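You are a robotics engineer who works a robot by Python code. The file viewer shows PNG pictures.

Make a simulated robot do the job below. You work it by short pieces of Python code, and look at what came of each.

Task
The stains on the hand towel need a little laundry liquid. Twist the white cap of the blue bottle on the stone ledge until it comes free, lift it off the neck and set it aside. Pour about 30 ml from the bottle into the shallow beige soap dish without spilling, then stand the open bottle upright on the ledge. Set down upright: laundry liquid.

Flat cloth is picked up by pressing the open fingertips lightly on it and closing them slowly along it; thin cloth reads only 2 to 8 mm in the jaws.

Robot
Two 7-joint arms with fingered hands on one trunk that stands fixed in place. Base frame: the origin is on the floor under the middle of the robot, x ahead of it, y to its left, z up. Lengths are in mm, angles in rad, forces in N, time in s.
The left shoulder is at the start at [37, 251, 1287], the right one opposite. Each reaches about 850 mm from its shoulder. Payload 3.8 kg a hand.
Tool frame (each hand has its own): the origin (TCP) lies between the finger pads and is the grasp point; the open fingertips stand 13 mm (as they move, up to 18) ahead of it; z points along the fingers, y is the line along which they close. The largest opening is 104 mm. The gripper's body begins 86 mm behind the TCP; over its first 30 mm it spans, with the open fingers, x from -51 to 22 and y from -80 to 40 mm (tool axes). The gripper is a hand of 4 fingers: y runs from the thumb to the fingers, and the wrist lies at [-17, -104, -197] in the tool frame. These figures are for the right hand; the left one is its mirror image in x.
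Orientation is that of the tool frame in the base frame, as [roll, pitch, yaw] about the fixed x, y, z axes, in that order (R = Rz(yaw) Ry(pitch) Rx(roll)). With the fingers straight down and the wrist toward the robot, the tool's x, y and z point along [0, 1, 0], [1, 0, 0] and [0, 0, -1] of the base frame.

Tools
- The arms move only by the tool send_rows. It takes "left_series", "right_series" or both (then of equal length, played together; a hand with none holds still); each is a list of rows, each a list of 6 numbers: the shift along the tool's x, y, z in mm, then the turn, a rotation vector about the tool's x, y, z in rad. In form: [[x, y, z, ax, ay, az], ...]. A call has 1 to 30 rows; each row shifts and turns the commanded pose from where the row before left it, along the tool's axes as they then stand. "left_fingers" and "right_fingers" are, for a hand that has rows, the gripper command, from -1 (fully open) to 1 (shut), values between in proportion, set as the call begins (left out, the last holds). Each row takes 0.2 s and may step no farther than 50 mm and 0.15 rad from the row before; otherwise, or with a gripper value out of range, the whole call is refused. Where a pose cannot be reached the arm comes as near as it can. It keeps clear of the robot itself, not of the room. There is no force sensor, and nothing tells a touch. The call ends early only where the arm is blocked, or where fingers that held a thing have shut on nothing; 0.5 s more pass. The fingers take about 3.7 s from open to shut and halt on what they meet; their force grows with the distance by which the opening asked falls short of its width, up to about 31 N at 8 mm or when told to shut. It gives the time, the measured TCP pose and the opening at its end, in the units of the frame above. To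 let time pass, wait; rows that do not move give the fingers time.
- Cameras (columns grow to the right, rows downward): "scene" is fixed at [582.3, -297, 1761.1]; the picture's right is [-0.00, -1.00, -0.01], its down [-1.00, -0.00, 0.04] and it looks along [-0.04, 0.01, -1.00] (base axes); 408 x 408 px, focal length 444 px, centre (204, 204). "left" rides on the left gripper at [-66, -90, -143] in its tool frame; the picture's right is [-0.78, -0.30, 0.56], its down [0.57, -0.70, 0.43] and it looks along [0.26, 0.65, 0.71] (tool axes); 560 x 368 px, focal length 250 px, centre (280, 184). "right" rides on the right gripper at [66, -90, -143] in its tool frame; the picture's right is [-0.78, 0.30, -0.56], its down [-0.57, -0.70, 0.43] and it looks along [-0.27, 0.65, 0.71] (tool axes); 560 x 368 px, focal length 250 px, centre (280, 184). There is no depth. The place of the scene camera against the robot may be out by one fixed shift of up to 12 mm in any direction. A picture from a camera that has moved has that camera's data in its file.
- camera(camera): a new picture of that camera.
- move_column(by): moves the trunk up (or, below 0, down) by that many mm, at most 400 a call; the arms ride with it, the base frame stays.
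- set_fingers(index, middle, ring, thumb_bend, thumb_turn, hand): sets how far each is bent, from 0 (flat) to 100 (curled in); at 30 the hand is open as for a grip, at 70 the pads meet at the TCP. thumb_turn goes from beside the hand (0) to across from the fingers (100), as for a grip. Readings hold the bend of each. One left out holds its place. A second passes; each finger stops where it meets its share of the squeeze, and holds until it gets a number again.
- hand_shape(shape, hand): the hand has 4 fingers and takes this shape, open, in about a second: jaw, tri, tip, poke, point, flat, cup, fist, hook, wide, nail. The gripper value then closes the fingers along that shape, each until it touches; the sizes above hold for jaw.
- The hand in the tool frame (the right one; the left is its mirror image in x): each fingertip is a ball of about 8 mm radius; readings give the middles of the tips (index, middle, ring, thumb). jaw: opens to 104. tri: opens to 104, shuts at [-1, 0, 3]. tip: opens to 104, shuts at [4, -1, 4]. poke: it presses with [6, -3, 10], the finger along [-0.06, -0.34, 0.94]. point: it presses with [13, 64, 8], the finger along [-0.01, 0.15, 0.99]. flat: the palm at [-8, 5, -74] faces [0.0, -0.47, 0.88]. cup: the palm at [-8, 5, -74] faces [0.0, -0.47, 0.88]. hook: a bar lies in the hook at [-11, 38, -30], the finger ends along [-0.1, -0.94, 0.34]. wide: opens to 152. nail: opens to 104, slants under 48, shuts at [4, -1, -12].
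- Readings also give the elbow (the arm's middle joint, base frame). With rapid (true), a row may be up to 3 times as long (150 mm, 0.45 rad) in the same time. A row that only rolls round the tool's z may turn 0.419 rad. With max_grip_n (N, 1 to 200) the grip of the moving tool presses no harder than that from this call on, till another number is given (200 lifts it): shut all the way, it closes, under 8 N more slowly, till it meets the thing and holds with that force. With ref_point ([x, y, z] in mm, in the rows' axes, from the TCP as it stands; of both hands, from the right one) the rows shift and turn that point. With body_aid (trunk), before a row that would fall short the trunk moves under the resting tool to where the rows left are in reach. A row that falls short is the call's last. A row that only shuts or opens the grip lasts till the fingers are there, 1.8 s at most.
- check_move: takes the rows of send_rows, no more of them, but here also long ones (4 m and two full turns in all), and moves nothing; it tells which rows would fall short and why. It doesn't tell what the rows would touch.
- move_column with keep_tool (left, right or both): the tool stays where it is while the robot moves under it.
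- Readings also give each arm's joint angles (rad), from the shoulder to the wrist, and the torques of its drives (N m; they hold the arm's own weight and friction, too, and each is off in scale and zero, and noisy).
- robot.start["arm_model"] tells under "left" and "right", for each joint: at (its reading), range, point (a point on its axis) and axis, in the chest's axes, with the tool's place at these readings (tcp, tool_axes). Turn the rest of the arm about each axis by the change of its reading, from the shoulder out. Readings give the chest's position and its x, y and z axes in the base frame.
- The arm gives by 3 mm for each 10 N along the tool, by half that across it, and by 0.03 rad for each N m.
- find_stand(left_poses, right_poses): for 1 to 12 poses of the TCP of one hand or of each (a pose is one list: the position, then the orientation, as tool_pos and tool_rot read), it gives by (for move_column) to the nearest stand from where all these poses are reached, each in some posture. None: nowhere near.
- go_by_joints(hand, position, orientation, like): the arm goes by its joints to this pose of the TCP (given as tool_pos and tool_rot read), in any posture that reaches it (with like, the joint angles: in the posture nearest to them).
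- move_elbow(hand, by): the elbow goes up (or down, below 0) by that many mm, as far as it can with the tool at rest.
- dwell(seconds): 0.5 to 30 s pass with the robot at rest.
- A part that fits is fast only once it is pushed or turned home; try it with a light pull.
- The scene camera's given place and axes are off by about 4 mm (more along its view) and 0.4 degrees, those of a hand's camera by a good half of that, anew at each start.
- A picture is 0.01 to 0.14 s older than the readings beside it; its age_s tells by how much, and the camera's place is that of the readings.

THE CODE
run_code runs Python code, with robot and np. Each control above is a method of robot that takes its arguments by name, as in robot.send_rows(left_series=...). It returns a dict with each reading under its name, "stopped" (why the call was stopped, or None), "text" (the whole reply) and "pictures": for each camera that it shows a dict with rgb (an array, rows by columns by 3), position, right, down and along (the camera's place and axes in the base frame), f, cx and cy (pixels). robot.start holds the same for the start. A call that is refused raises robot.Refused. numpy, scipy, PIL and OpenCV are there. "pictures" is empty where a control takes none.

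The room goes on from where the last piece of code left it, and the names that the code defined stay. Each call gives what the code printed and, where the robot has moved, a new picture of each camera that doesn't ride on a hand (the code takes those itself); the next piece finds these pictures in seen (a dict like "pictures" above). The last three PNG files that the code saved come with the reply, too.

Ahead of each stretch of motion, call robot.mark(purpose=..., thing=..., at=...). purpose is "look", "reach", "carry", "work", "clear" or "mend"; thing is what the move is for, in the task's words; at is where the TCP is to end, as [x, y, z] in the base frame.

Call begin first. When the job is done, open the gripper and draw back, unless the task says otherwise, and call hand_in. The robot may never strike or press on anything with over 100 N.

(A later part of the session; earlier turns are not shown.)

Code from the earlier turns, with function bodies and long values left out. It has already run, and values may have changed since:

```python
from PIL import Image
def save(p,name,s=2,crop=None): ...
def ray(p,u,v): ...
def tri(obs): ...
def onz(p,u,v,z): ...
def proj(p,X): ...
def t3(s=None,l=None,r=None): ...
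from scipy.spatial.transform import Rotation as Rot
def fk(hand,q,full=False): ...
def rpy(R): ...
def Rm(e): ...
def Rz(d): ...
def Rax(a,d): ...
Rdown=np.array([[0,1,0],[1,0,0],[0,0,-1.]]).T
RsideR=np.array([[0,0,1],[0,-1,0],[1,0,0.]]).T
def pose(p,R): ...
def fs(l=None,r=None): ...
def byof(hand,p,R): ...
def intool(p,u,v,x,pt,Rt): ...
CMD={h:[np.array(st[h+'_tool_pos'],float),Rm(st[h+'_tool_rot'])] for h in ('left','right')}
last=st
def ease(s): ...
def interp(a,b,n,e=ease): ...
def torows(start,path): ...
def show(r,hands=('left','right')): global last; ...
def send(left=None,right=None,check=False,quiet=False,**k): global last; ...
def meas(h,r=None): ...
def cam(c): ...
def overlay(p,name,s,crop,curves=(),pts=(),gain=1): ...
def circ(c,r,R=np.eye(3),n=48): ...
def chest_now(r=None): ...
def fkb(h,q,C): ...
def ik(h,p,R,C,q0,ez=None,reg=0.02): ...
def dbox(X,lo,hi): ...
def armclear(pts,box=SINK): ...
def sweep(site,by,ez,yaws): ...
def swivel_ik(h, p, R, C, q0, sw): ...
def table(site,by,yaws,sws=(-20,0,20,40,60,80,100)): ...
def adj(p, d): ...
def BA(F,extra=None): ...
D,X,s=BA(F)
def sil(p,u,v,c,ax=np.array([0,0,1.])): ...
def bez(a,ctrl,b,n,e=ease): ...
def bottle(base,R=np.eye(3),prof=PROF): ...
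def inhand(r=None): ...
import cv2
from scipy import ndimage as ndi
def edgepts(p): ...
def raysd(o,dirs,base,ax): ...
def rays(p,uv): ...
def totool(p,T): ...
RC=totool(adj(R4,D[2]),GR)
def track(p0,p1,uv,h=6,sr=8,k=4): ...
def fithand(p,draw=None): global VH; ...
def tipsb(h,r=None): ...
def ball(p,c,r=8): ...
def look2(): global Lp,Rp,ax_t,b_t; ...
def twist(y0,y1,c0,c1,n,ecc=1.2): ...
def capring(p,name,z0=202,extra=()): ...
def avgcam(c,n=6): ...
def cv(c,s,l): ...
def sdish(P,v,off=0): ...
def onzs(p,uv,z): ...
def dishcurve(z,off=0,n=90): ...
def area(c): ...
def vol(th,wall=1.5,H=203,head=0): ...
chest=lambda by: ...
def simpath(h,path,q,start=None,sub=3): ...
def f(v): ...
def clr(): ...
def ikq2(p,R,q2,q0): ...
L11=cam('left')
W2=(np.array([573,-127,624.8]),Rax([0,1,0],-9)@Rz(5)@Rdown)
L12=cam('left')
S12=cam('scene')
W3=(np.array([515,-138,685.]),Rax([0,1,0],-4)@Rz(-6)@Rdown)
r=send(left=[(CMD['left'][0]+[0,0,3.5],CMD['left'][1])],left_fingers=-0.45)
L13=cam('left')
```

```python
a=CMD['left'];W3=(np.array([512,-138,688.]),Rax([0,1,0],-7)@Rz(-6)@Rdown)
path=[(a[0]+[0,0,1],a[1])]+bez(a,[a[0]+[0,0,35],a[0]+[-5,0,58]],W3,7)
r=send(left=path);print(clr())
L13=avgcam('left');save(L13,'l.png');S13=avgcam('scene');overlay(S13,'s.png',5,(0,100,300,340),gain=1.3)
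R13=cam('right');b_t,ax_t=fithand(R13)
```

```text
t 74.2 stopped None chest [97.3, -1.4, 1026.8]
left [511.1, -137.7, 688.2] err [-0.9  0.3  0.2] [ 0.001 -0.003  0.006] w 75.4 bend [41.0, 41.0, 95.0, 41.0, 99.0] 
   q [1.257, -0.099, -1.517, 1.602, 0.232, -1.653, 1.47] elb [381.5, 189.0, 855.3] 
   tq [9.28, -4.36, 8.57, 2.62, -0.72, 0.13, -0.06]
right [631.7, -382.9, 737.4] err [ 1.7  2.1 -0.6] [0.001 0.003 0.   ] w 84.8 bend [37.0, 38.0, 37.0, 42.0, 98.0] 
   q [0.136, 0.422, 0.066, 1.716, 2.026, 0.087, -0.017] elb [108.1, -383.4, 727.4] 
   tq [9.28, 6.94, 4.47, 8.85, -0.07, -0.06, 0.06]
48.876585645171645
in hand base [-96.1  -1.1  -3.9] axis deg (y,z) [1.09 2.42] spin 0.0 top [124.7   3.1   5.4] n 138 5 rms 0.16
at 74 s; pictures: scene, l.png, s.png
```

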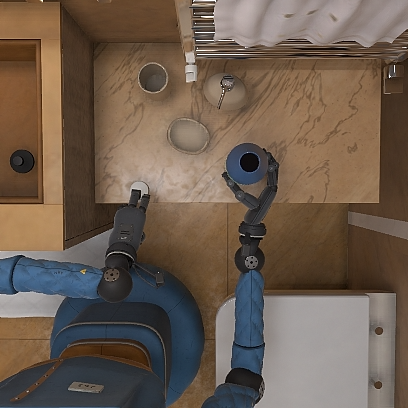

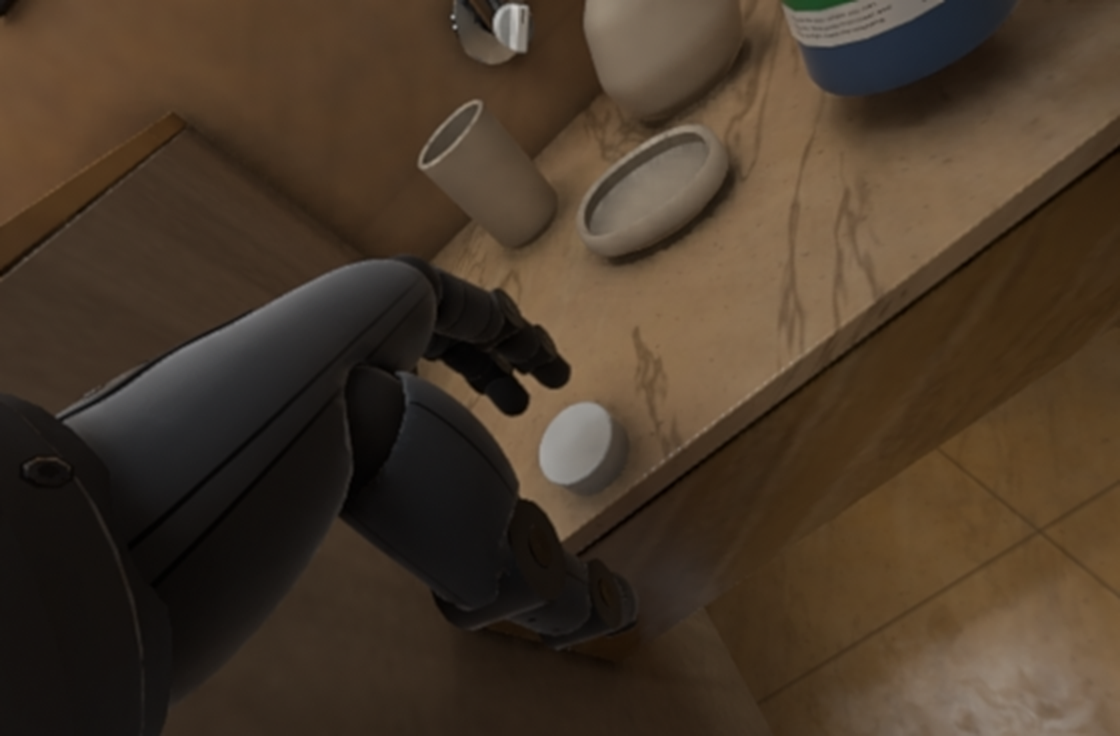

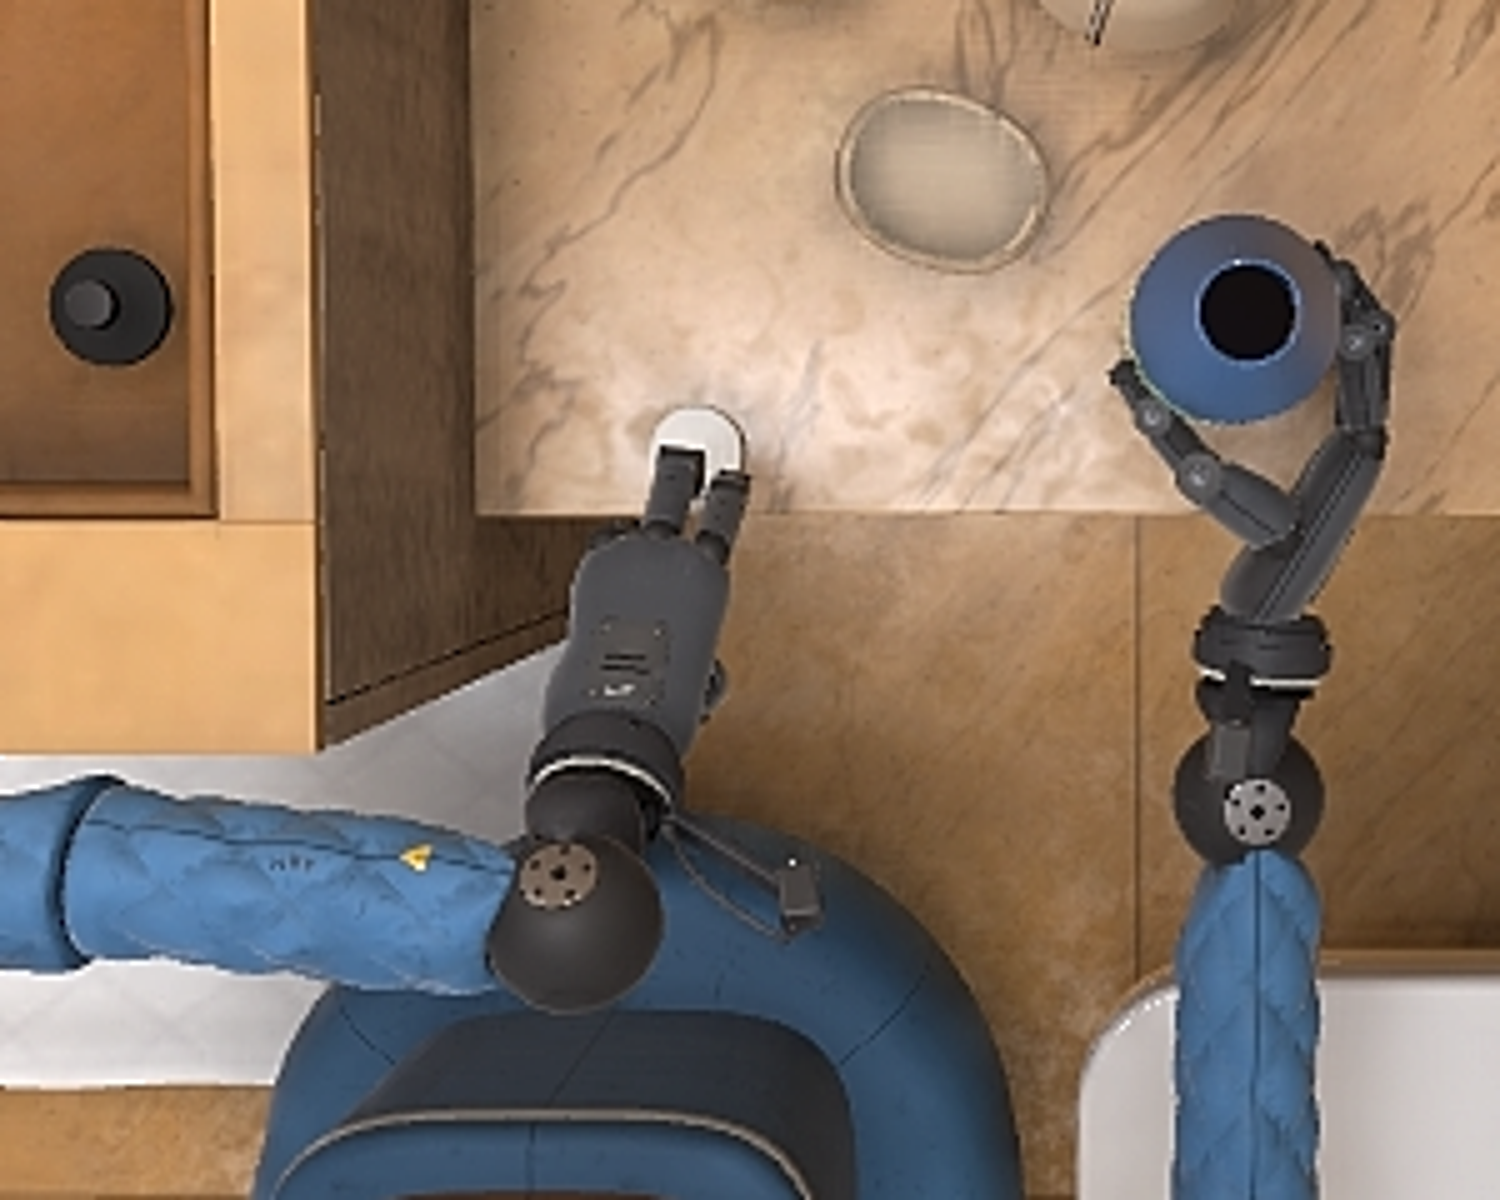

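```python
PHI=72;dirv=Rz(PHI)[:,0];kax=np.cross([0,0,1],dirv);Z=np.array([0,0,1.])
DC=np.array([709.7,-250.8,0])
def align(a,b):
    w=np.cross(a,b);return Rot.from_rotvec(w/np.linalg.norm(w)*np.arctan2(np.linalg.norm(w),a@b)).as_matrix()
def lipz(th):
    t=np.radians(th);return max(614+15+205*np.cos(t)+24*np.sin(t),637.4+15+53*np.cos(t)+24*np.sin(t))
def pourpose(th,psi=12,lip=None):
    t=np.radians(th);R=Rax(kax,th)@Rz(psi)@RsideR@align(ax_t,np.array([1,0,0.]))
    a=np.cos(t)*Z+np.sin(t)*dirv;n=np.cos(t)*dirv-np.sin(t)*Z
    if lip is None:lip=DC-5*dirv+Z*lipz(th)
    return lip-205*a-21*n-R@b_t,R
def lipnow(r=None):
    b,Q=inhand(r);a=Q[:,2];n=-Z+a*a[2];n/=np.linalg.norm(n);return b+205*a+21*n,np.degrees(np.arccos(a[2]))
b,Q=inhand();lip0=CMD['right'][0]+CMD['right'][1]@b_t+205*Z+21*dirv;print(lip0)
N=24;path=[]
for i in range(1,N+1):
    s=ease(i/N);th=68*s;u=1-(1-s)**1.4
    lip=lip0*(1-u)+(DC-5*dirv)*u;lip[2]=lipz(th)+(lip0[2]-lipz(0))*(1-s)+4*s
    path.append(pourpose(th,32-20*s,lip))
ext=[pourpose(t) for t in (72,76,80,84,88)]
camL=L13['position'];print(camL)
for (p,R),(q,e,pts) in list(zip(path+ext,simpath('right',path+ext,last['right_joint angles'])))[1::2]:
    c=p+R@[66,-90,-143];print(p.round(),q.round(2),round(e,1),'elb',pts[3].round(),'wr',pts[5].round(),'cam',c.round(),'thumb',(p+R@[0,-58,3]).round())
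send(right=path+ext,check=True)
p,R=pourpose(82);print(proj(RC,(dishcurve(637,n=8)-p)@R).round())
```

```text
[ 636.86846971 -365.13210204  846.84246758]
[ 399.8 -194.9  819.8]
[ 633. -383.  740.] [ 0.14  0.47  0.03  1.72  2.03  0.14 -0.04] 0.0 elb [ 112. -396.  734.] wr [ 411. -396.  717.] cam [ 462. -377.  801.] thumb [ 605. -332.  737.]
[ 636. -381.  742.] [ 0.15  0.55 -0.06  1.74  2.09  0.26 -0.11] 0.0 elb [ 117. -417.  746.] wr [ 414. -391.  725.] cam [ 467. -367.  806.] thumb [ 610. -330.  736.]
[ 641. -379.  744.] [ 0.18  0.62 -0.14  1.77  2.16  0.37 -0.21] 0.0 elb [ 124. -434.  756.] wr [ 418. -384.  733.] cam [ 474. -354.  810.] thumb [ 616. -328.  733.]
[ 646. -377.  745.] [ 0.21  0.66 -0.21  1.78  2.2   0.47 -0.33] 0.0 elb [ 133. -444.  764.] wr [ 423. -375.  740.] cam [ 482. -338.  812.] thumb [ 622. -326.  729.]
[ 651. -374.  744.] [ 0.25  0.69 -0.27  1.79  2.22  0.56 -0.45] 0.0 elb [ 142. -448.  768.] wr [ 428. -365.  744.] cam [ 490. -322.  810.] thumb [ 629. -325.  723.]
[ 657. -371.  742.] [ 0.28  0.69 -0.32  1.79  2.21  0.63 -0.57] 0.0 elb [ 151. -449.  769.] wr [ 434. -355.  745.] cam [ 499. -306.  804.] thumb [ 635. -324.  715.]
[ 661. -368.  738.] [ 0.32  0.68 -0.36  1.77  2.18  0.68 -0.67] 0.0 elb [ 159. -446.  768.] wr [ 440. -345.  743.] cam [ 507. -291.  793.] thumb [ 641. -324.  706.]
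[ 666. -365.  733.] [ 0.35  0.67 -0.4   1.74  2.13  0.72 -0.75] 0.0 elb [ 166. -441.  766.] wr [ 445. -335.  737.] cam [ 514. -278.  780.] thumb [ 646. -325.  696.]
[ 669. -362.  726.] [ 0.37  0.65 -0.44  1.71  2.07  0.75 -0.82] 0.0 elb [ 172. -436.  764.] wr [ 449. -328.  729.] cam [ 520. -267.  764.] thumb [ 650. -326.  685.]
[ 672. -360.  720.] [ 0.39  0.64 -0.47  1.68  2.    0.77 -0.86] 0.0 elb [ 177. -432.  762.] wr [ 452. -322.  721.] cam [ 524. -259.  749.] thumb [ 652. -328.  675.]
[ 674. -359.  714.] [ 0.4   0.63 -0.49  1.65  1.95  0.78 -0.89] 0.0 elb [ 180. -429.  761.] wr [ 454. -318.  713.] cam [ 527. -254.  736.] thumb [ 654. -331.  667.]
[ 674. -359.  710.] [ 0.41  0.63 -0.51  1.63  1.91  0.79 -0.91] 0.0 elb [ 182. -427.  760.] wr [ 455. -317.  707.] cam [ 528. -252.  726.] thumb [ 655. -333.  662.]
[ 674. -361.  695.] [ 0.42  0.63 -0.54  1.59  1.87  0.79 -0.99] 0.0 elb [ 184. -429.  762.] wr [ 454. -319.  696.] cam [ 528. -252.  703.] thumb [ 652. -341.  645.]
[ 674. -360.  691.] [ 0.43  0.65 -0.56  1.59  1.88  0.79 -1.11] 0.0 elb [ 186. -432.  764.] wr [ 454. -318.  696.] cam [ 528. -252.  691.] thumb [ 650. -348.  639.]
every row is in reach
right fingertips at the last pose, as now bent (base frame): [[705.0, -357.0, 737.0], [699.0, -378.0, 736.0], [690.0, -399.0, 737.0], [656.0, -351.0, 652.0]]
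[[-34. 198.]
 [-63. 210.]
 [  9. 246.]
 [104. 270.]
 [143. 265.]
 [137. 249.]
 [ 92. 227.]
 [ 29. 206.]]
at 74 s; pictures: scene
```

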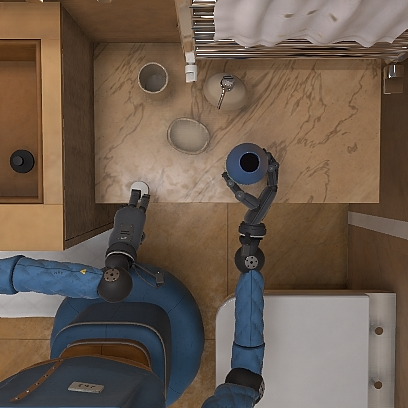

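```python
robot.mark(purpose='work',thing='laundry liquid into the soap dish',at=list(pourpose(82)[0]))
r=send(right=path)
def look3(gl=1.5):
    global Lp,Rp,Sp,b_t,ax_t
    Lp=cam('left');Rp=cam('right');Sp=cam('scene')
    overlay(Lp,'l.png',6,(260,0,460,150),gain=gl);overlay(Rp,'r.png',2,(0,0,560,368),gain=1.2);overlay(Sp,'s.png',7,(150,80,300,210),gain=1.2)
look3();b_t,ax_t=fithand(Rp);print(lipnow())
```

```text
t 79.5 stopped None chest [97.6, -1.4, 1026.8]
left [510.8, -137.7, 688.6] err [-1.2  0.3  0.6] [ 0.001 -0.003  0.006] w 75.4 bend [41.0, 41.0, 95.0, 41.0, 99.0] 
   q [1.257, -0.099, -1.515, 1.604, 0.232, -1.655, 1.47] elb [381.5, 189.0, 855.3] 
   tq [9.61, -3.82, 8.3, 2.9, -0.8, 0.08, 0.0]
right [675.4, -357.9, 710.0] err [ 1.3  0.7 -0.2] [-0.001  0.001  0.001] w 84.1 bend [37.0, 38.0, 38.0, 42.0, 99.0] 
   q [0.412, 0.628, -0.518, 1.637, 1.915, 0.803, -0.915] elb [179.2, -426.3, 758.1] 
   tq [12.15, 6.59, 6.49, 7.3, -1.39, 0.56, 0.01]
in hand base [-96.5  -0.6  -3.3] axis deg (y,z) [1.05 2.04] spin -1.1 top [124.3   3.4   4.6] n 154 5 rms 0.28
(array([ 708.73231697, -255.11252118,  732.16296497]), np.float64(67.91661280686677))
at 80 s; pictures: scene, l.png, r.png, s.png
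```

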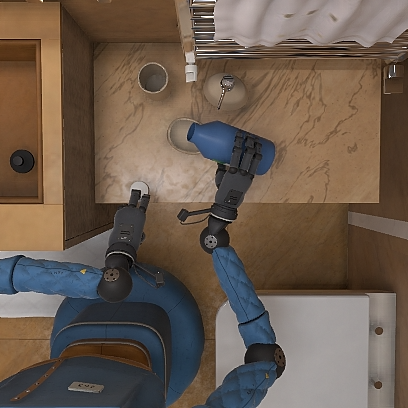

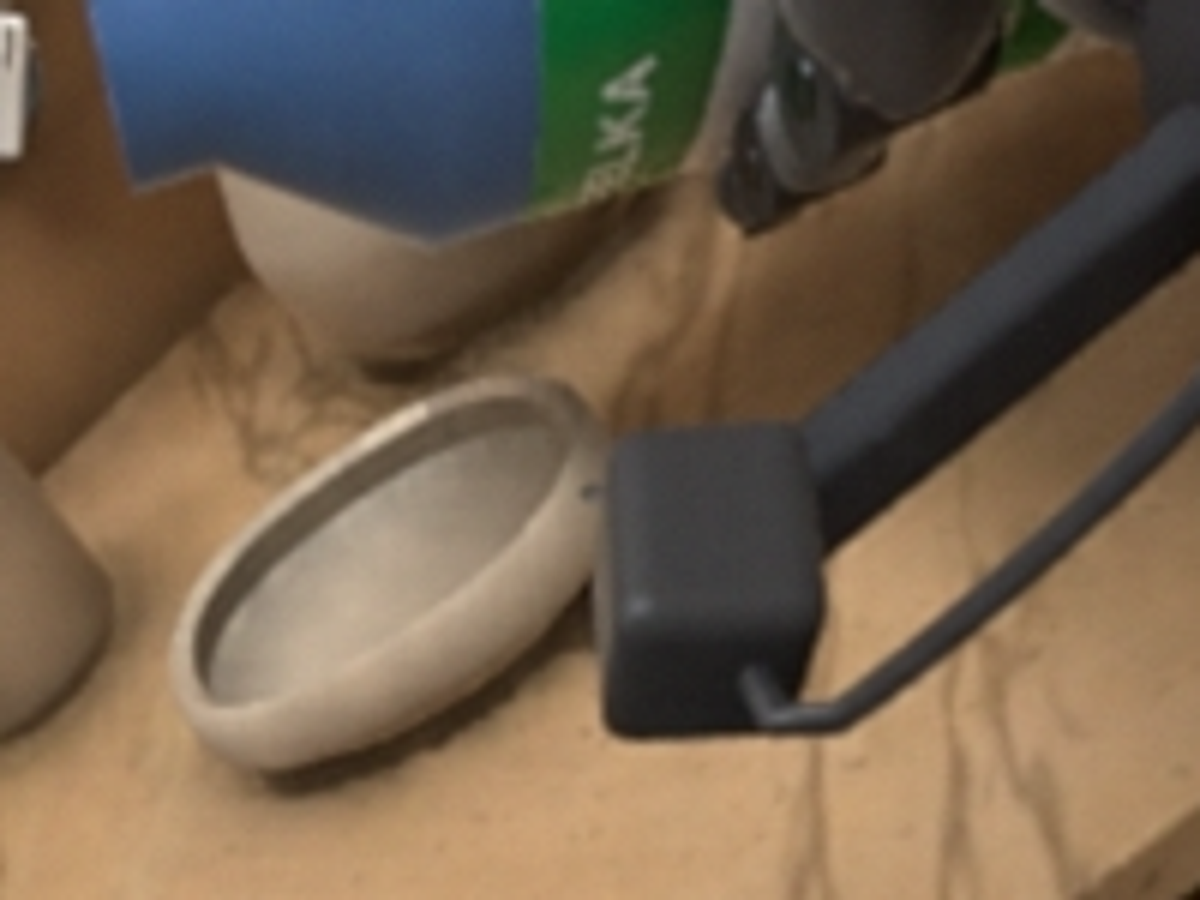

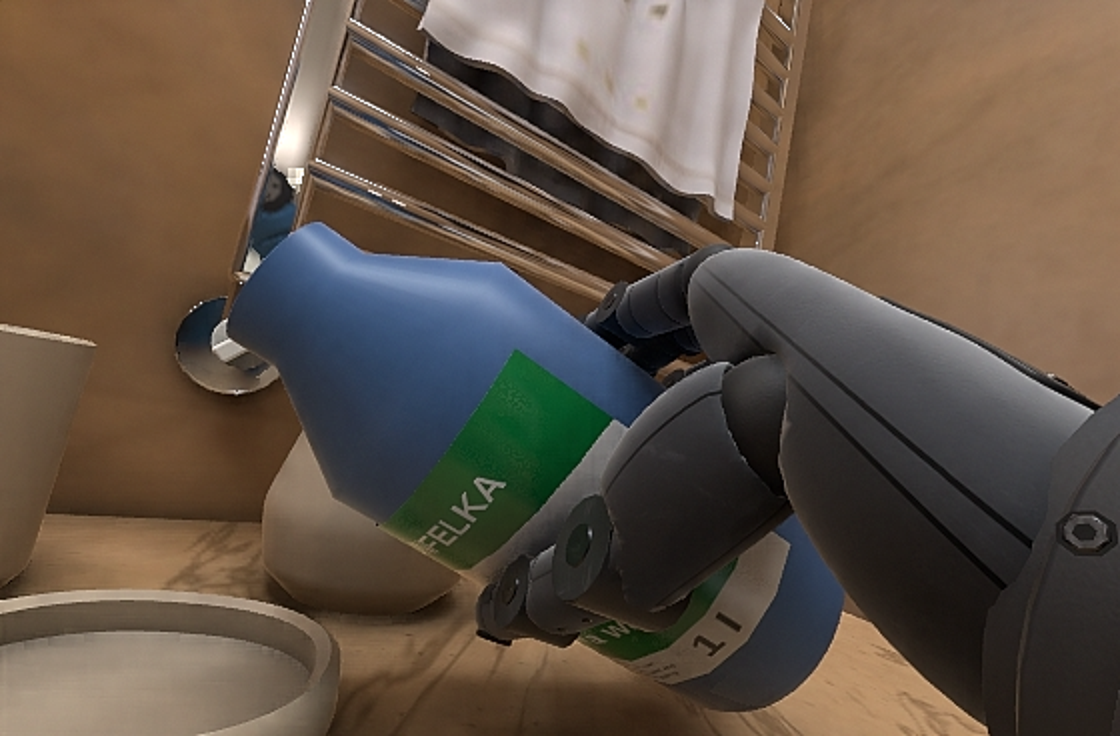

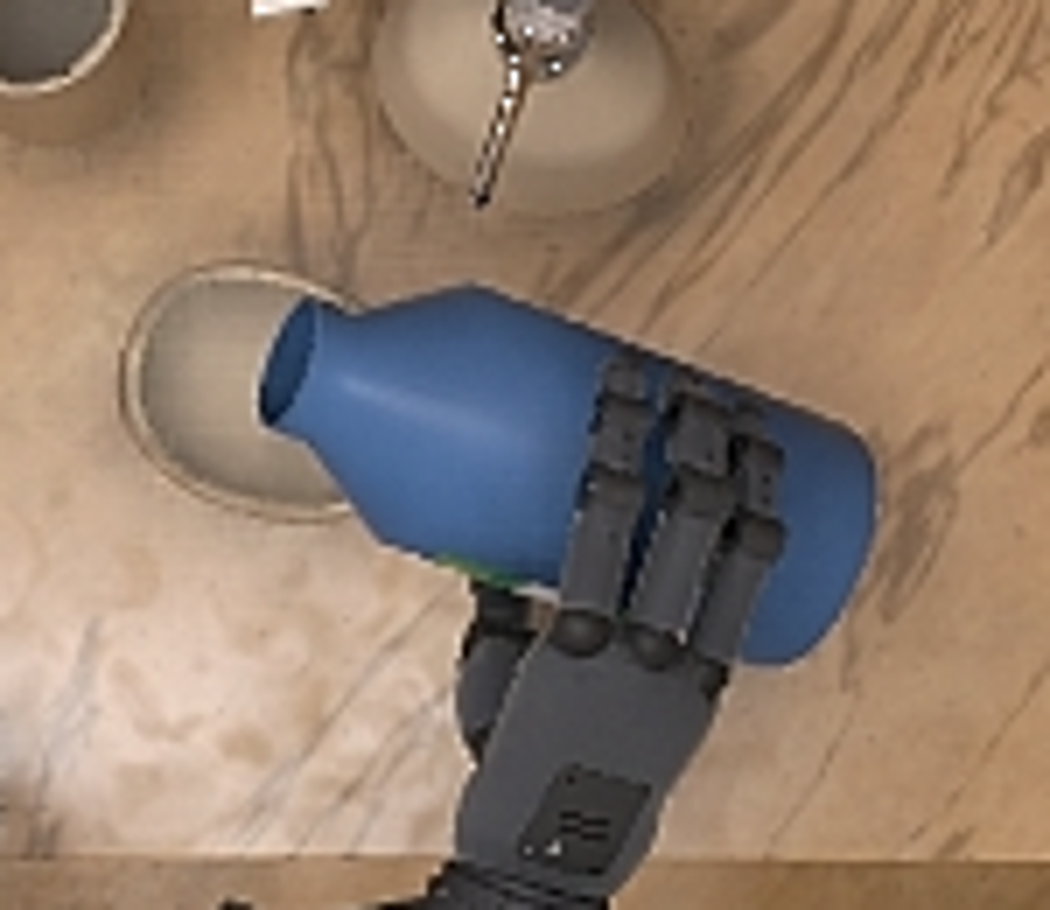

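```python
TH=68.
BT,AT=b_t.copy(),ax_t.copy()
def lipz(th):
    t=np.radians(th);return max(614+14+205*np.cos(t)+24*np.sin(t),637.4+15+53*np.cos(t)+24*np.sin(t))
def tiltto(th,n):
    global TH
    r=send(right=interp(CMD['right'],pourpose(th),n),quiet=True);TH=th
    l,a=lipnow();print('t',r['t'],'cmd',th,'meas',round(a,2),'lip',l.round(1));return r
def polymask(p,c):
    m=np.zeros(p['rgb'].shape[:2],np.uint8);cv2.fillPoly(m,[np.round((proj(p,c)-.5)*16).astype(np.int32)],1,shift=4);return m>0
def wet(p,which):
    q=adj(p,D[which]);m=polymask(q,dishcurve(627.4,-6))&polymask(q,dishcurve(638,-8))
    a=cv2.GaussianBlur(p['rgb'].astype(np.float32),(0,0),.8)[m]
    ratio=a[:,2]/(a[:,0]+1);return len(a),np.percentile(a[:,0],[1,50]).round(),np.percentile(ratio,[1,50,99]).round(2)
w0=wet(Rp,2);print(w0,wet(Lp,1));Rdry=[Rp]
for th,n in ((72,6),(75,5),(77,4)):
    tiltto(th,n);p=cam('right');w=wet(p,2);print(w)
    if w[2][2]>w0[2][2]+.08 or w[2][0]<w0[2][0]-.08 or w[1][0]<.6*w0[1][0]:
        print('changed');save(p,'first.png');tiltto(th-3,3);break
    Rdry.append(p)
look3()
```

```text
(4991, array([ 97., 133.]), array([0.71, 0.76, 0.78])) (836, array([ 79., 115.]), array([0.72, 0.77, 0.81]))
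t 81.2 cmd 72 meas 72.11 lip [ 708.9 -253.1  712.6]
(3664, array([ 90., 131.]), array([0.7 , 0.77, 0.79]))
t 82.7 cmd 75 meas 75.02 lip [ 708.5 -254.6  703.5]
(3129, array([ 84., 130.]), array([0.68, 0.76, 0.79]))
t 84.0 cmd 77 meas 77.16 lip [ 709.5 -253.6  695.5]
(2688, array([ 89., 142.]), array([0.68, 0.77, 0.79]))
at 84 s; pictures: scene, l.png, r.png, s.png
```

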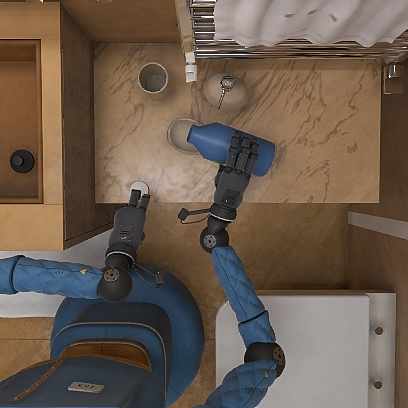

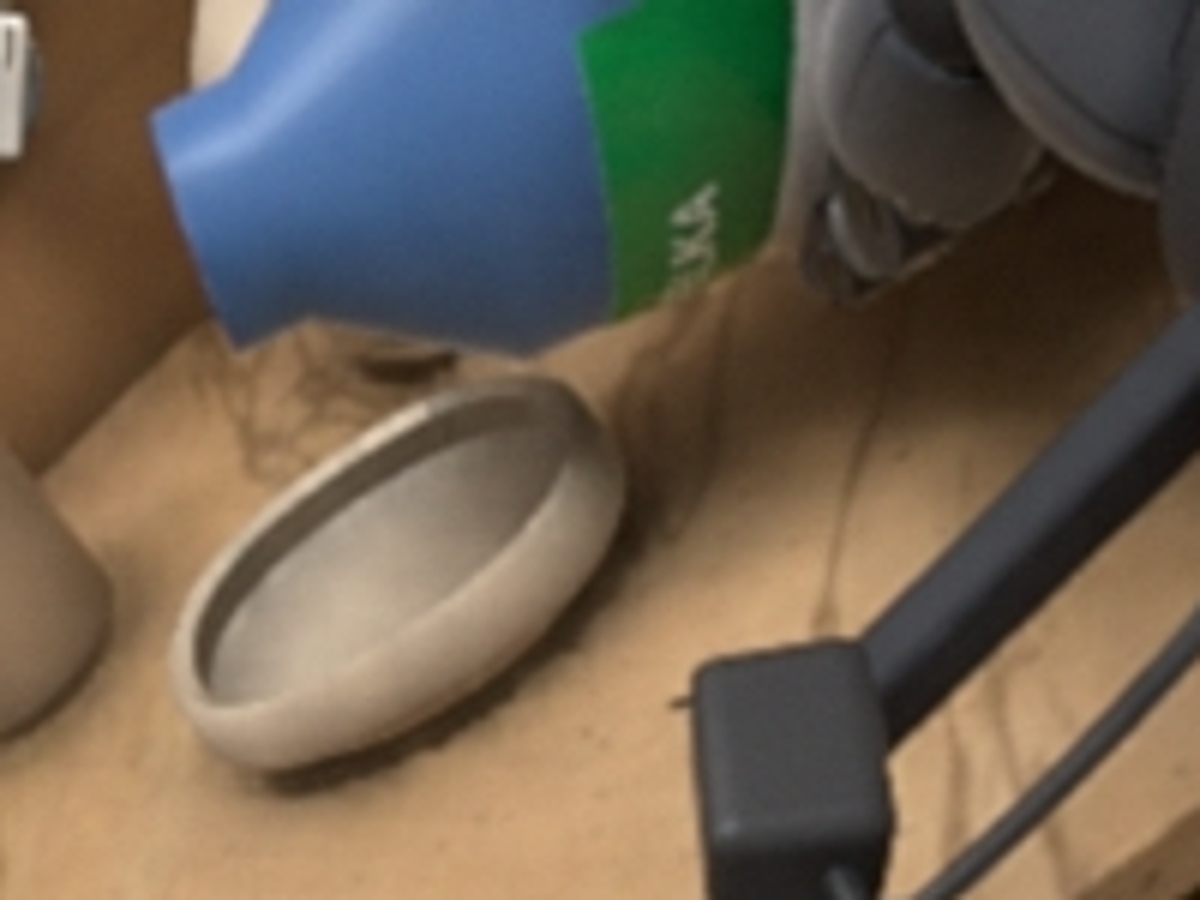

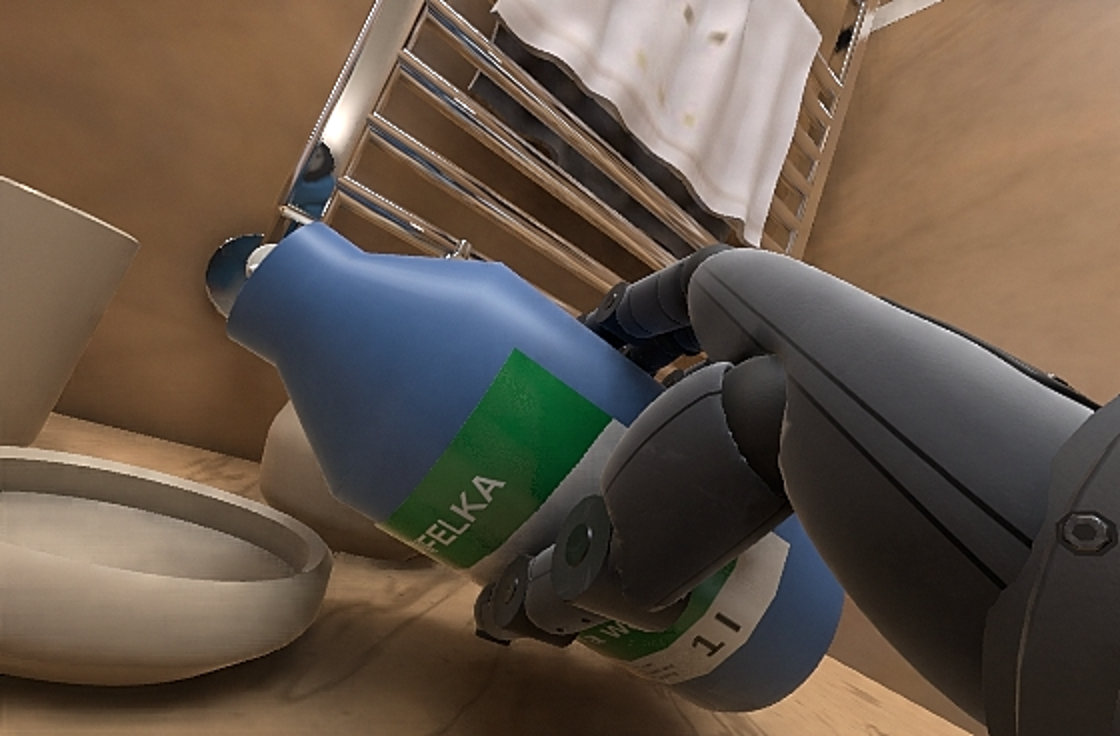

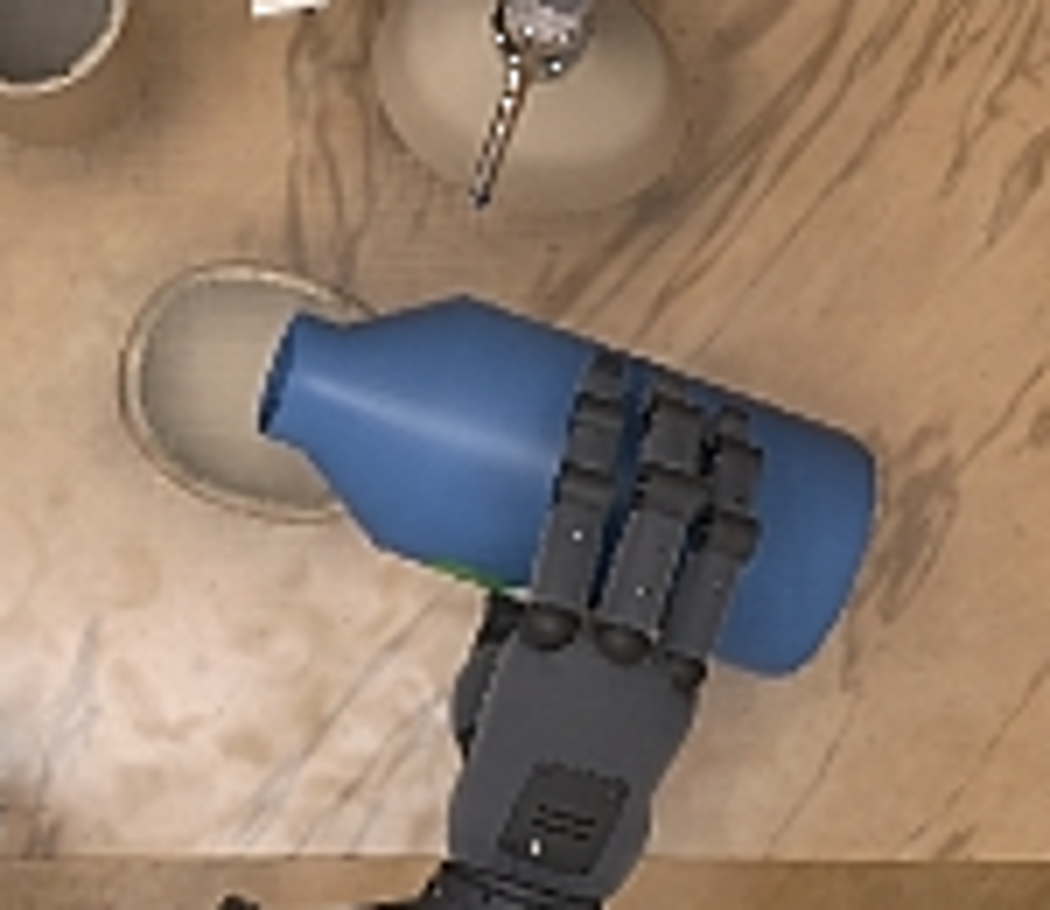

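```python
def streamsig(p):
    q=adj(p,D[2]);l,_=lipnow();s=np.arange(-8,22,.5);o=[]
    for dz in (5,8,11,14,17):
        uv=proj(q,l+s[:,None]*dirv-Z*dz)-.5
        c=np.stack([ndi.map_coordinates(p['rgb'][...,k].astype(float),[uv[:,1],uv[:,0]],order=1) for k in range(3)],1);c=ndi.gaussian_filter1d(c,1,axis=0)[4:]
        o.append(np.abs(c-np.median(c,0)).max())
    return np.round(o)
w0=wet(Rp,2);print(w0,streamsig(Rp));Ldry=Lp;LOG=[]
for th in (78.2,79.2,80,80.7,81.4,82.1,82.8):
    r=tiltto(th,3);p=cam('right');w=wet(p,2);sg=streamsig(p);print(w,sg);LOG.append((r['t'],th,p))
    if w[2][2]>w0[2][2]+.06 or w[2][0]<w0[2][0]-.08 or w[1][0]<.7*w0[1][0] or np.median(sg)>14:
        print('changed');first=(p,cam('left'));tiltto(th-2,3);break
    Rdry.append(p);w0=w
look3()
```

```text
(2688, array([ 89., 142.]), array([0.68, 0.77, 0.79])) [14. 18. 20. 20. 18.]
t 85.1 cmd 78.2 meas 78.23 lip [ 709.6 -253.7  693.1]
(2556, array([ 83., 131.]), array([0.67, 0.77, 0.79])) [12. 17. 18. 18. 16.]
changed
t 86.2 cmd 76.2 meas 76.3 lip [ 709.3 -255.3  698.8]
at 86 s; pictures: scene, l.png, r.png, s.png
```

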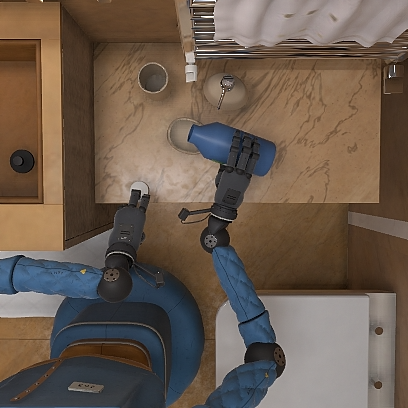

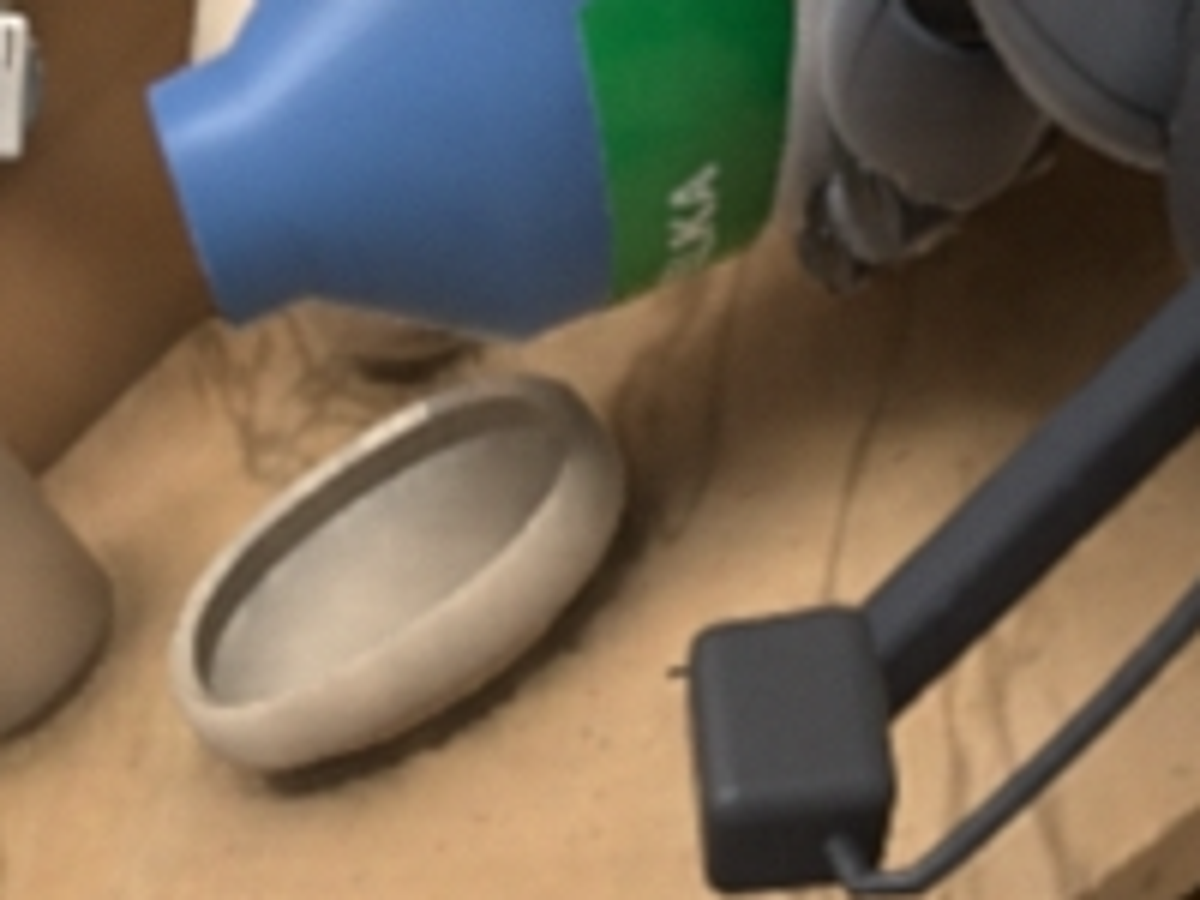

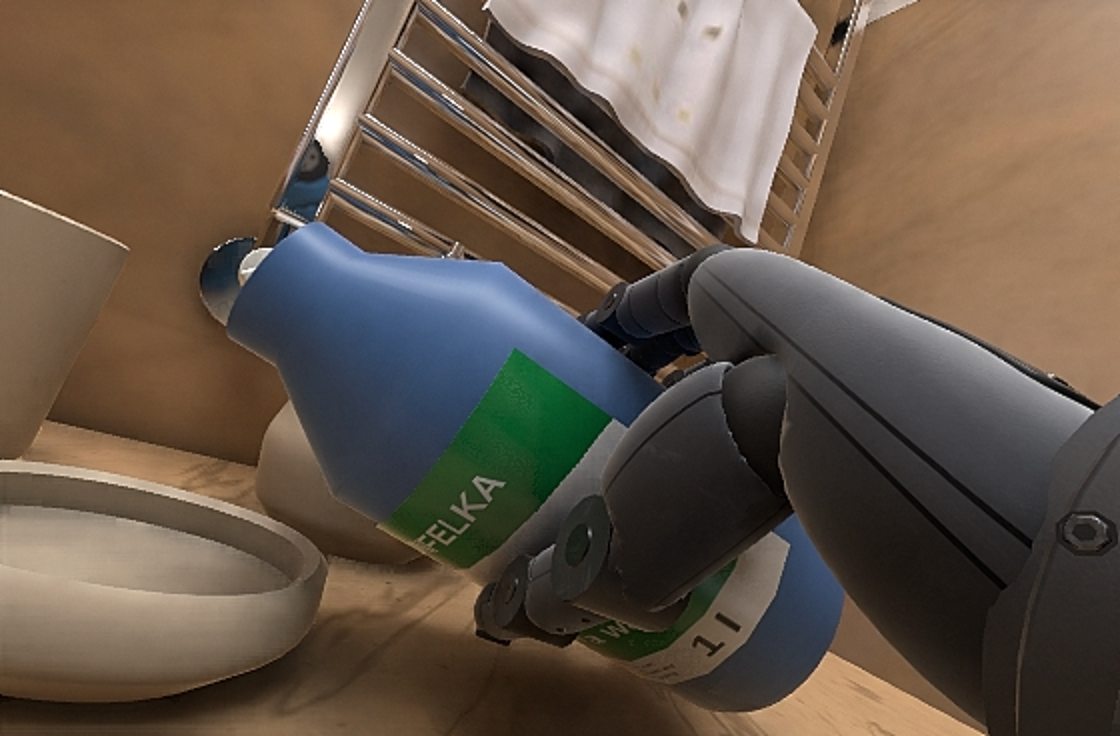

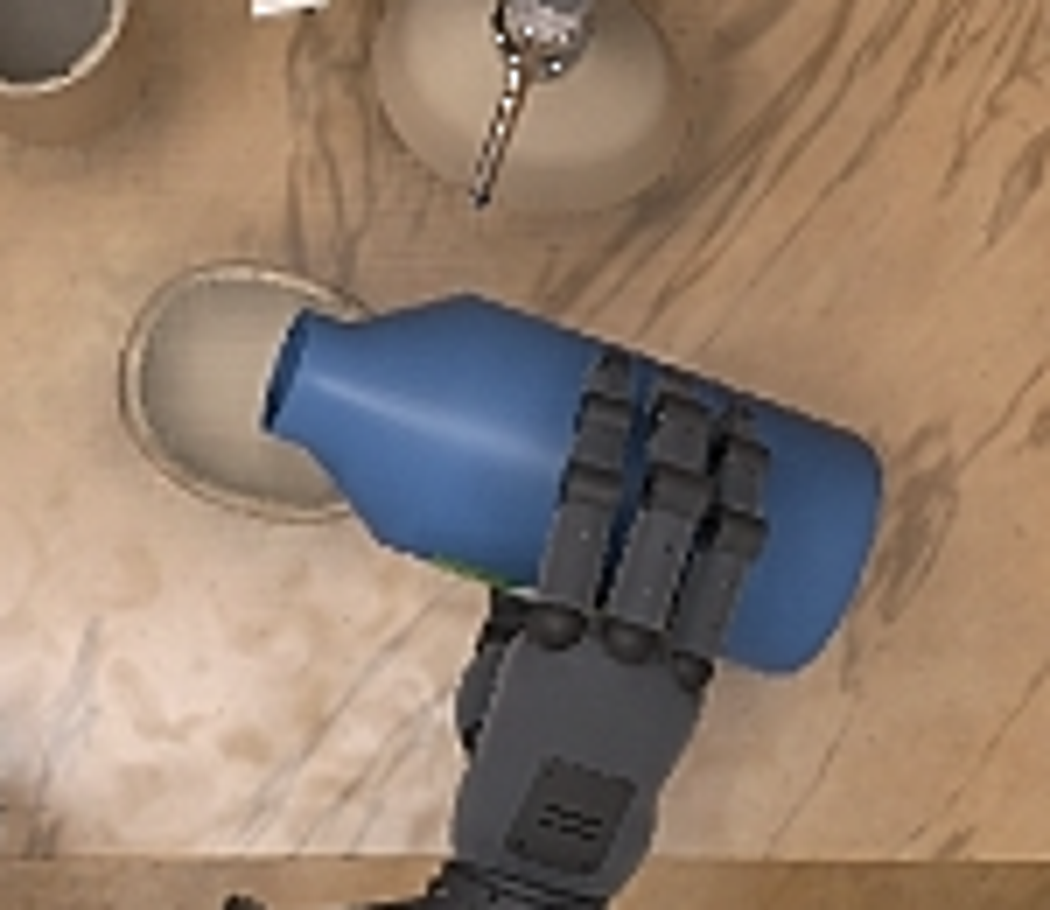

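```python
def samp(q,X):
    uv=proj(q,X)-.5;return np.stack([ndi.map_coordinates(q['rgb'][...,k].astype(np.float32),[uv[...,1],uv[...,0]],order=1,mode='nearest') for k in range(3)],-1)
def streamsig(p):
    a=p['rgb'][176:194,80:122].astype(np.float32);a=ndi.gaussian_filter(a,(.7,.5,0))
    return float(np.median(np.abs(a-ndi.median_filter(a,(1,19,1),mode='nearest')).max((1,2))).round(1))
print([streamsig(p) for p in Rdry[2:]+[first[0],Rp]])
rim=dishcurve(637.4,0,360);flo=dishcurve(627.4,1.8,360)
idx=np.where((rim[:,0]>725)&(rim[:,1]<-228)&(rim[:,1]>-278))[0];idx=idx[np.argsort(-rim[idx,1])]
dep=np.arange(-5,15,.1)
def wall(p,which=2):
    q=adj(p,D[which]);X=rim[idx][None]+(flo[idx]-rim[idx])[None]*(dep/10)[:,None,None];return samp(q,X)
def edges(p,which=2):
    W=wall(p,which);out=[]
    for part in np.array_split(np.arange(len(idx)),4):
        g=ndi.gaussian_filter1d(W[:,part].mean(1),2,axis=0,order=1);top=np.argmin(np.where(dep<3.5,g[:,0],0));m=np.linalg.norm(g,axis=1)*(dep>dep[top]+1.8);out.append((round(dep[top],1),round(dep[np.argmax(m)]-dep[top],1)))
    return np.array(out).T
for p in Rdry+[first[0],Rp]:print(edges(p).tolist())
print(edges(Lp,1).tolist())
Image.fromarray(np.clip(np.hstack([wall(p) for p in Rdry+[Rp]])*1.4,0,255).astype(np.uint8)).resize((1200,600)).save('a.png')
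overlay(adj(first[0],D[2]),'b.png',7,(0,150,180,330),[dishcurve(637.4),dishcurve(627.4,1.8)],gain=1.3)
```

```text
[1.100000023841858, 1.399999976158142, 1.5, 1.399999976158142]
[[-1.7, -2.0, -2.0, -2.1], [11.0, 11.3, 11.1, 11.1]]
[[-1.3, -1.3, -1.4, -1.5], [10.9, 11.0, 10.9, 11.0]]
[[-2.1, -2.1, -2.1, -2.1], [10.9, 10.9, 10.9, 10.9]]
[[-2.1, -2.0, -2.0, -2.0], [11.0, 10.8, 10.9, 10.8]]
[[-1.6, -1.7, -1.8, -1.9], [10.8, 10.9, 10.9, 10.9]]
[[-0.9, -0.9, -1.0, -1.0], [11.0, 10.9, 11.0, 11.0]]
[[-1.5, -1.5, -1.5, -1.4], [10.3, 10.3, 10.1, 10.1]]
at 86 s; pictures: a.png, b.png
```

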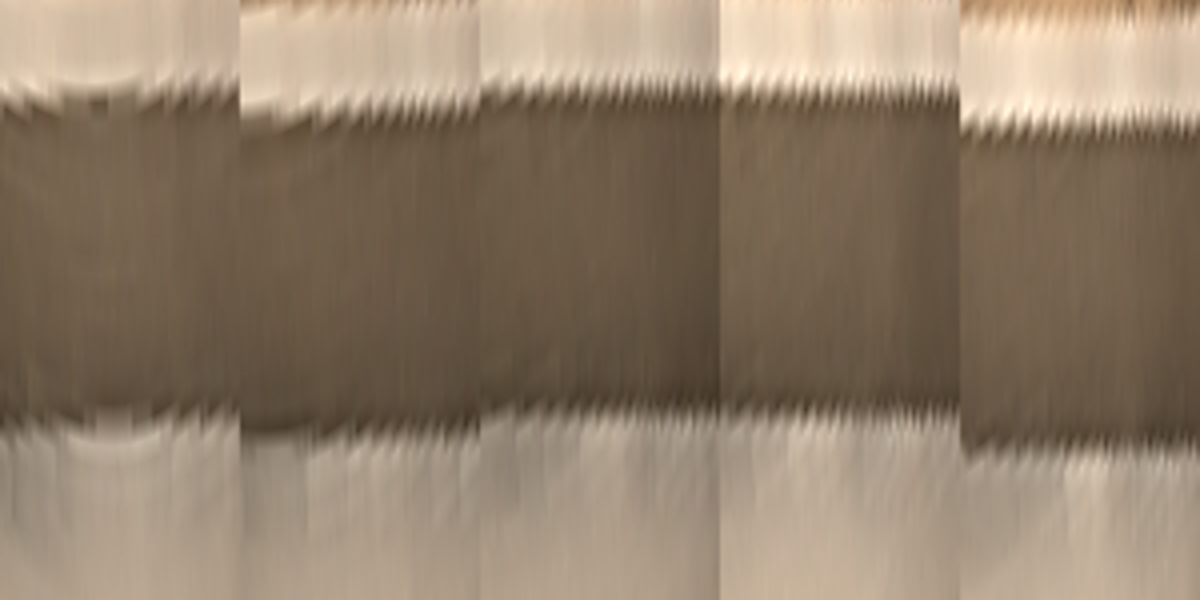

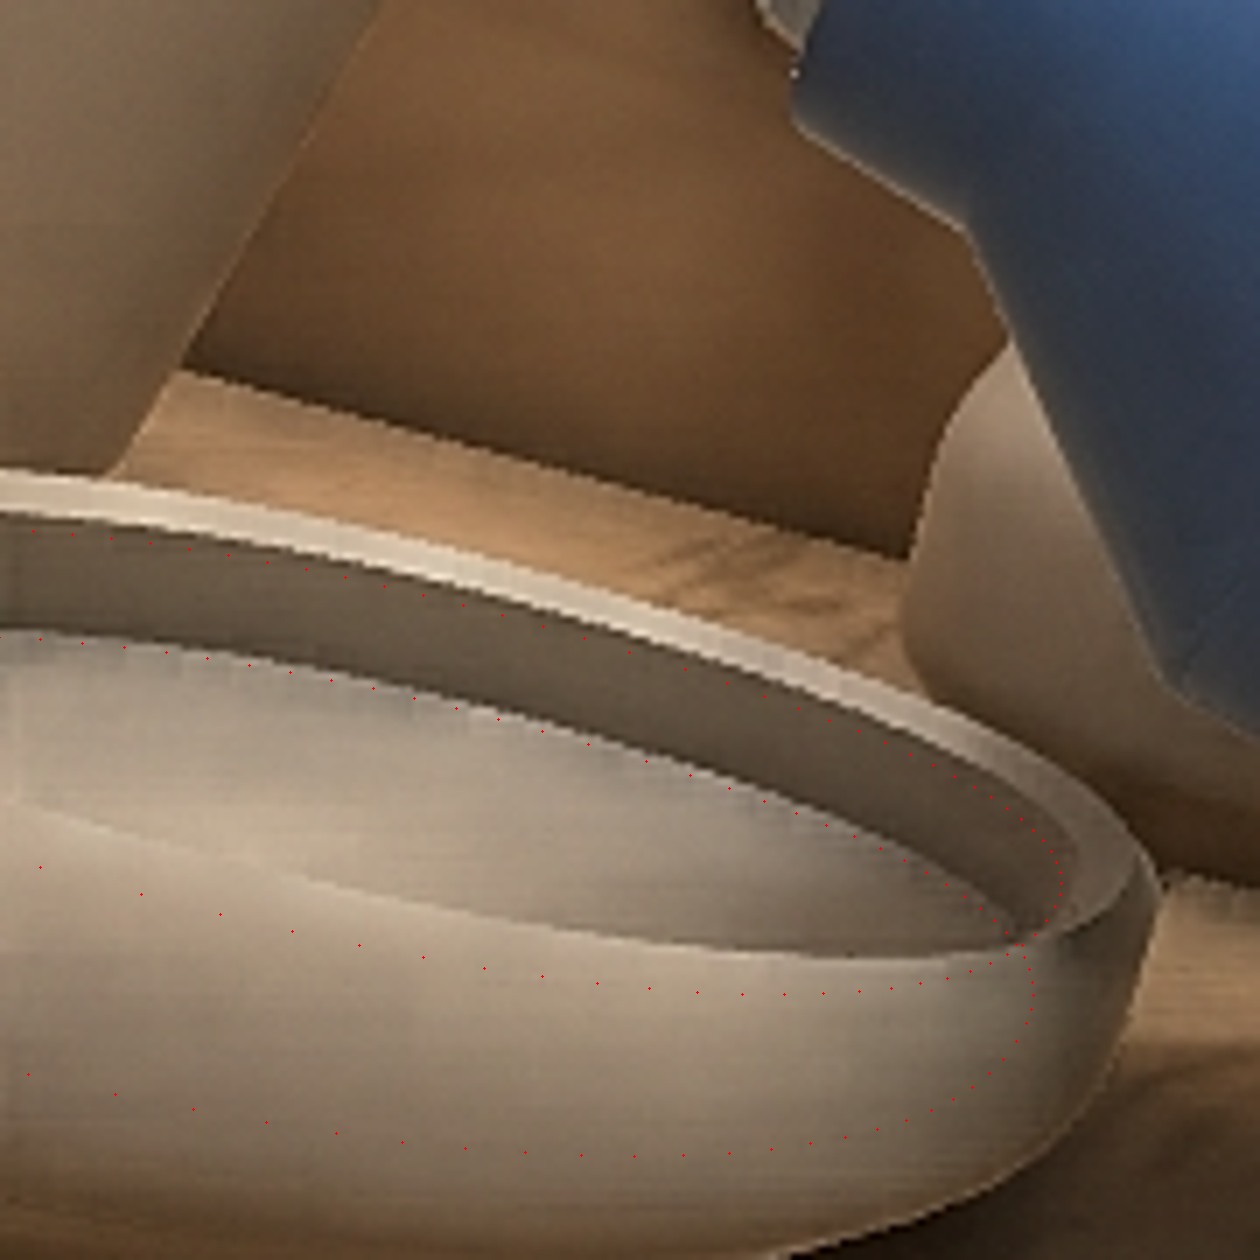

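```python
w0=wet(first[0],2)
for th,n in ((79.2,6),(80.1,3),(80.9,3),(81.6,3),(82.3,3),(83,3)):
    r=tiltto(th,n);p=cam('right');w=wet(p,2);sg=streamsig(p);print(w,sg,edges(p)[1]);LOG.append((r['t'],th,p))
    if w[2][2]>w0[2][2]+.06 or w[2][0]<w0[2][0]-.08 or w[1][0]<.7*w0[1][0] or sg>5:
        print('changed');first=(p,cam('left'));tiltto(th-1.8,2);break
    Rdry.append(p);w0=w
look3();overlay(p,'l.png',7,(0,130,180,310),gain=1.3)
```

```text
t 87.9 cmd 79.2 meas 79.27 lip [ 709.6 -254.8  689.1]
(2371, array([ 89., 137.]), array([0.67, 0.77, 0.78])) 1.600000023841858 [10.9 10.9 10.9 10.9]
t 88.9 cmd 80.1 meas 80.02 lip [ 709.6 -252.7  686.7]
(2148, array([ 91., 140.]), array([0.7 , 0.77, 0.79])) 1.7999999523162842 [10.8 10.9 10.9 10.9]
t 90.1 cmd 80.9 meas 80.94 lip [ 710.4 -254.1  683.7]
(2042, array([ 85., 134.]), array([0.7 , 0.77, 0.79])) 1.600000023841858 [10.8 10.8 10.7 10.8]
t 91.4 cmd 81.6 meas 81.63 lip [ 709.  -253.6  684.3]
(2142, array([ 86., 139.]), array([0.68, 0.77, 0.79])) 1.399999976158142 [10.8 10.8 10.8 10.7]
t 92.6 cmd 82.3 meas 82.25 lip [ 710.1 -253.   682.4]
(2043, array([ 81., 130.]), array([0.68, 0.77, 0.93])) 1.399999976158142 [10.9 10.8 10.8 10.9]
changed
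t 93.9 cmd 80.5 meas 80.59 lip [ 709.7 -254.   685.4]
at 95 s; pictures: scene, r.png, s.png, l.png
```

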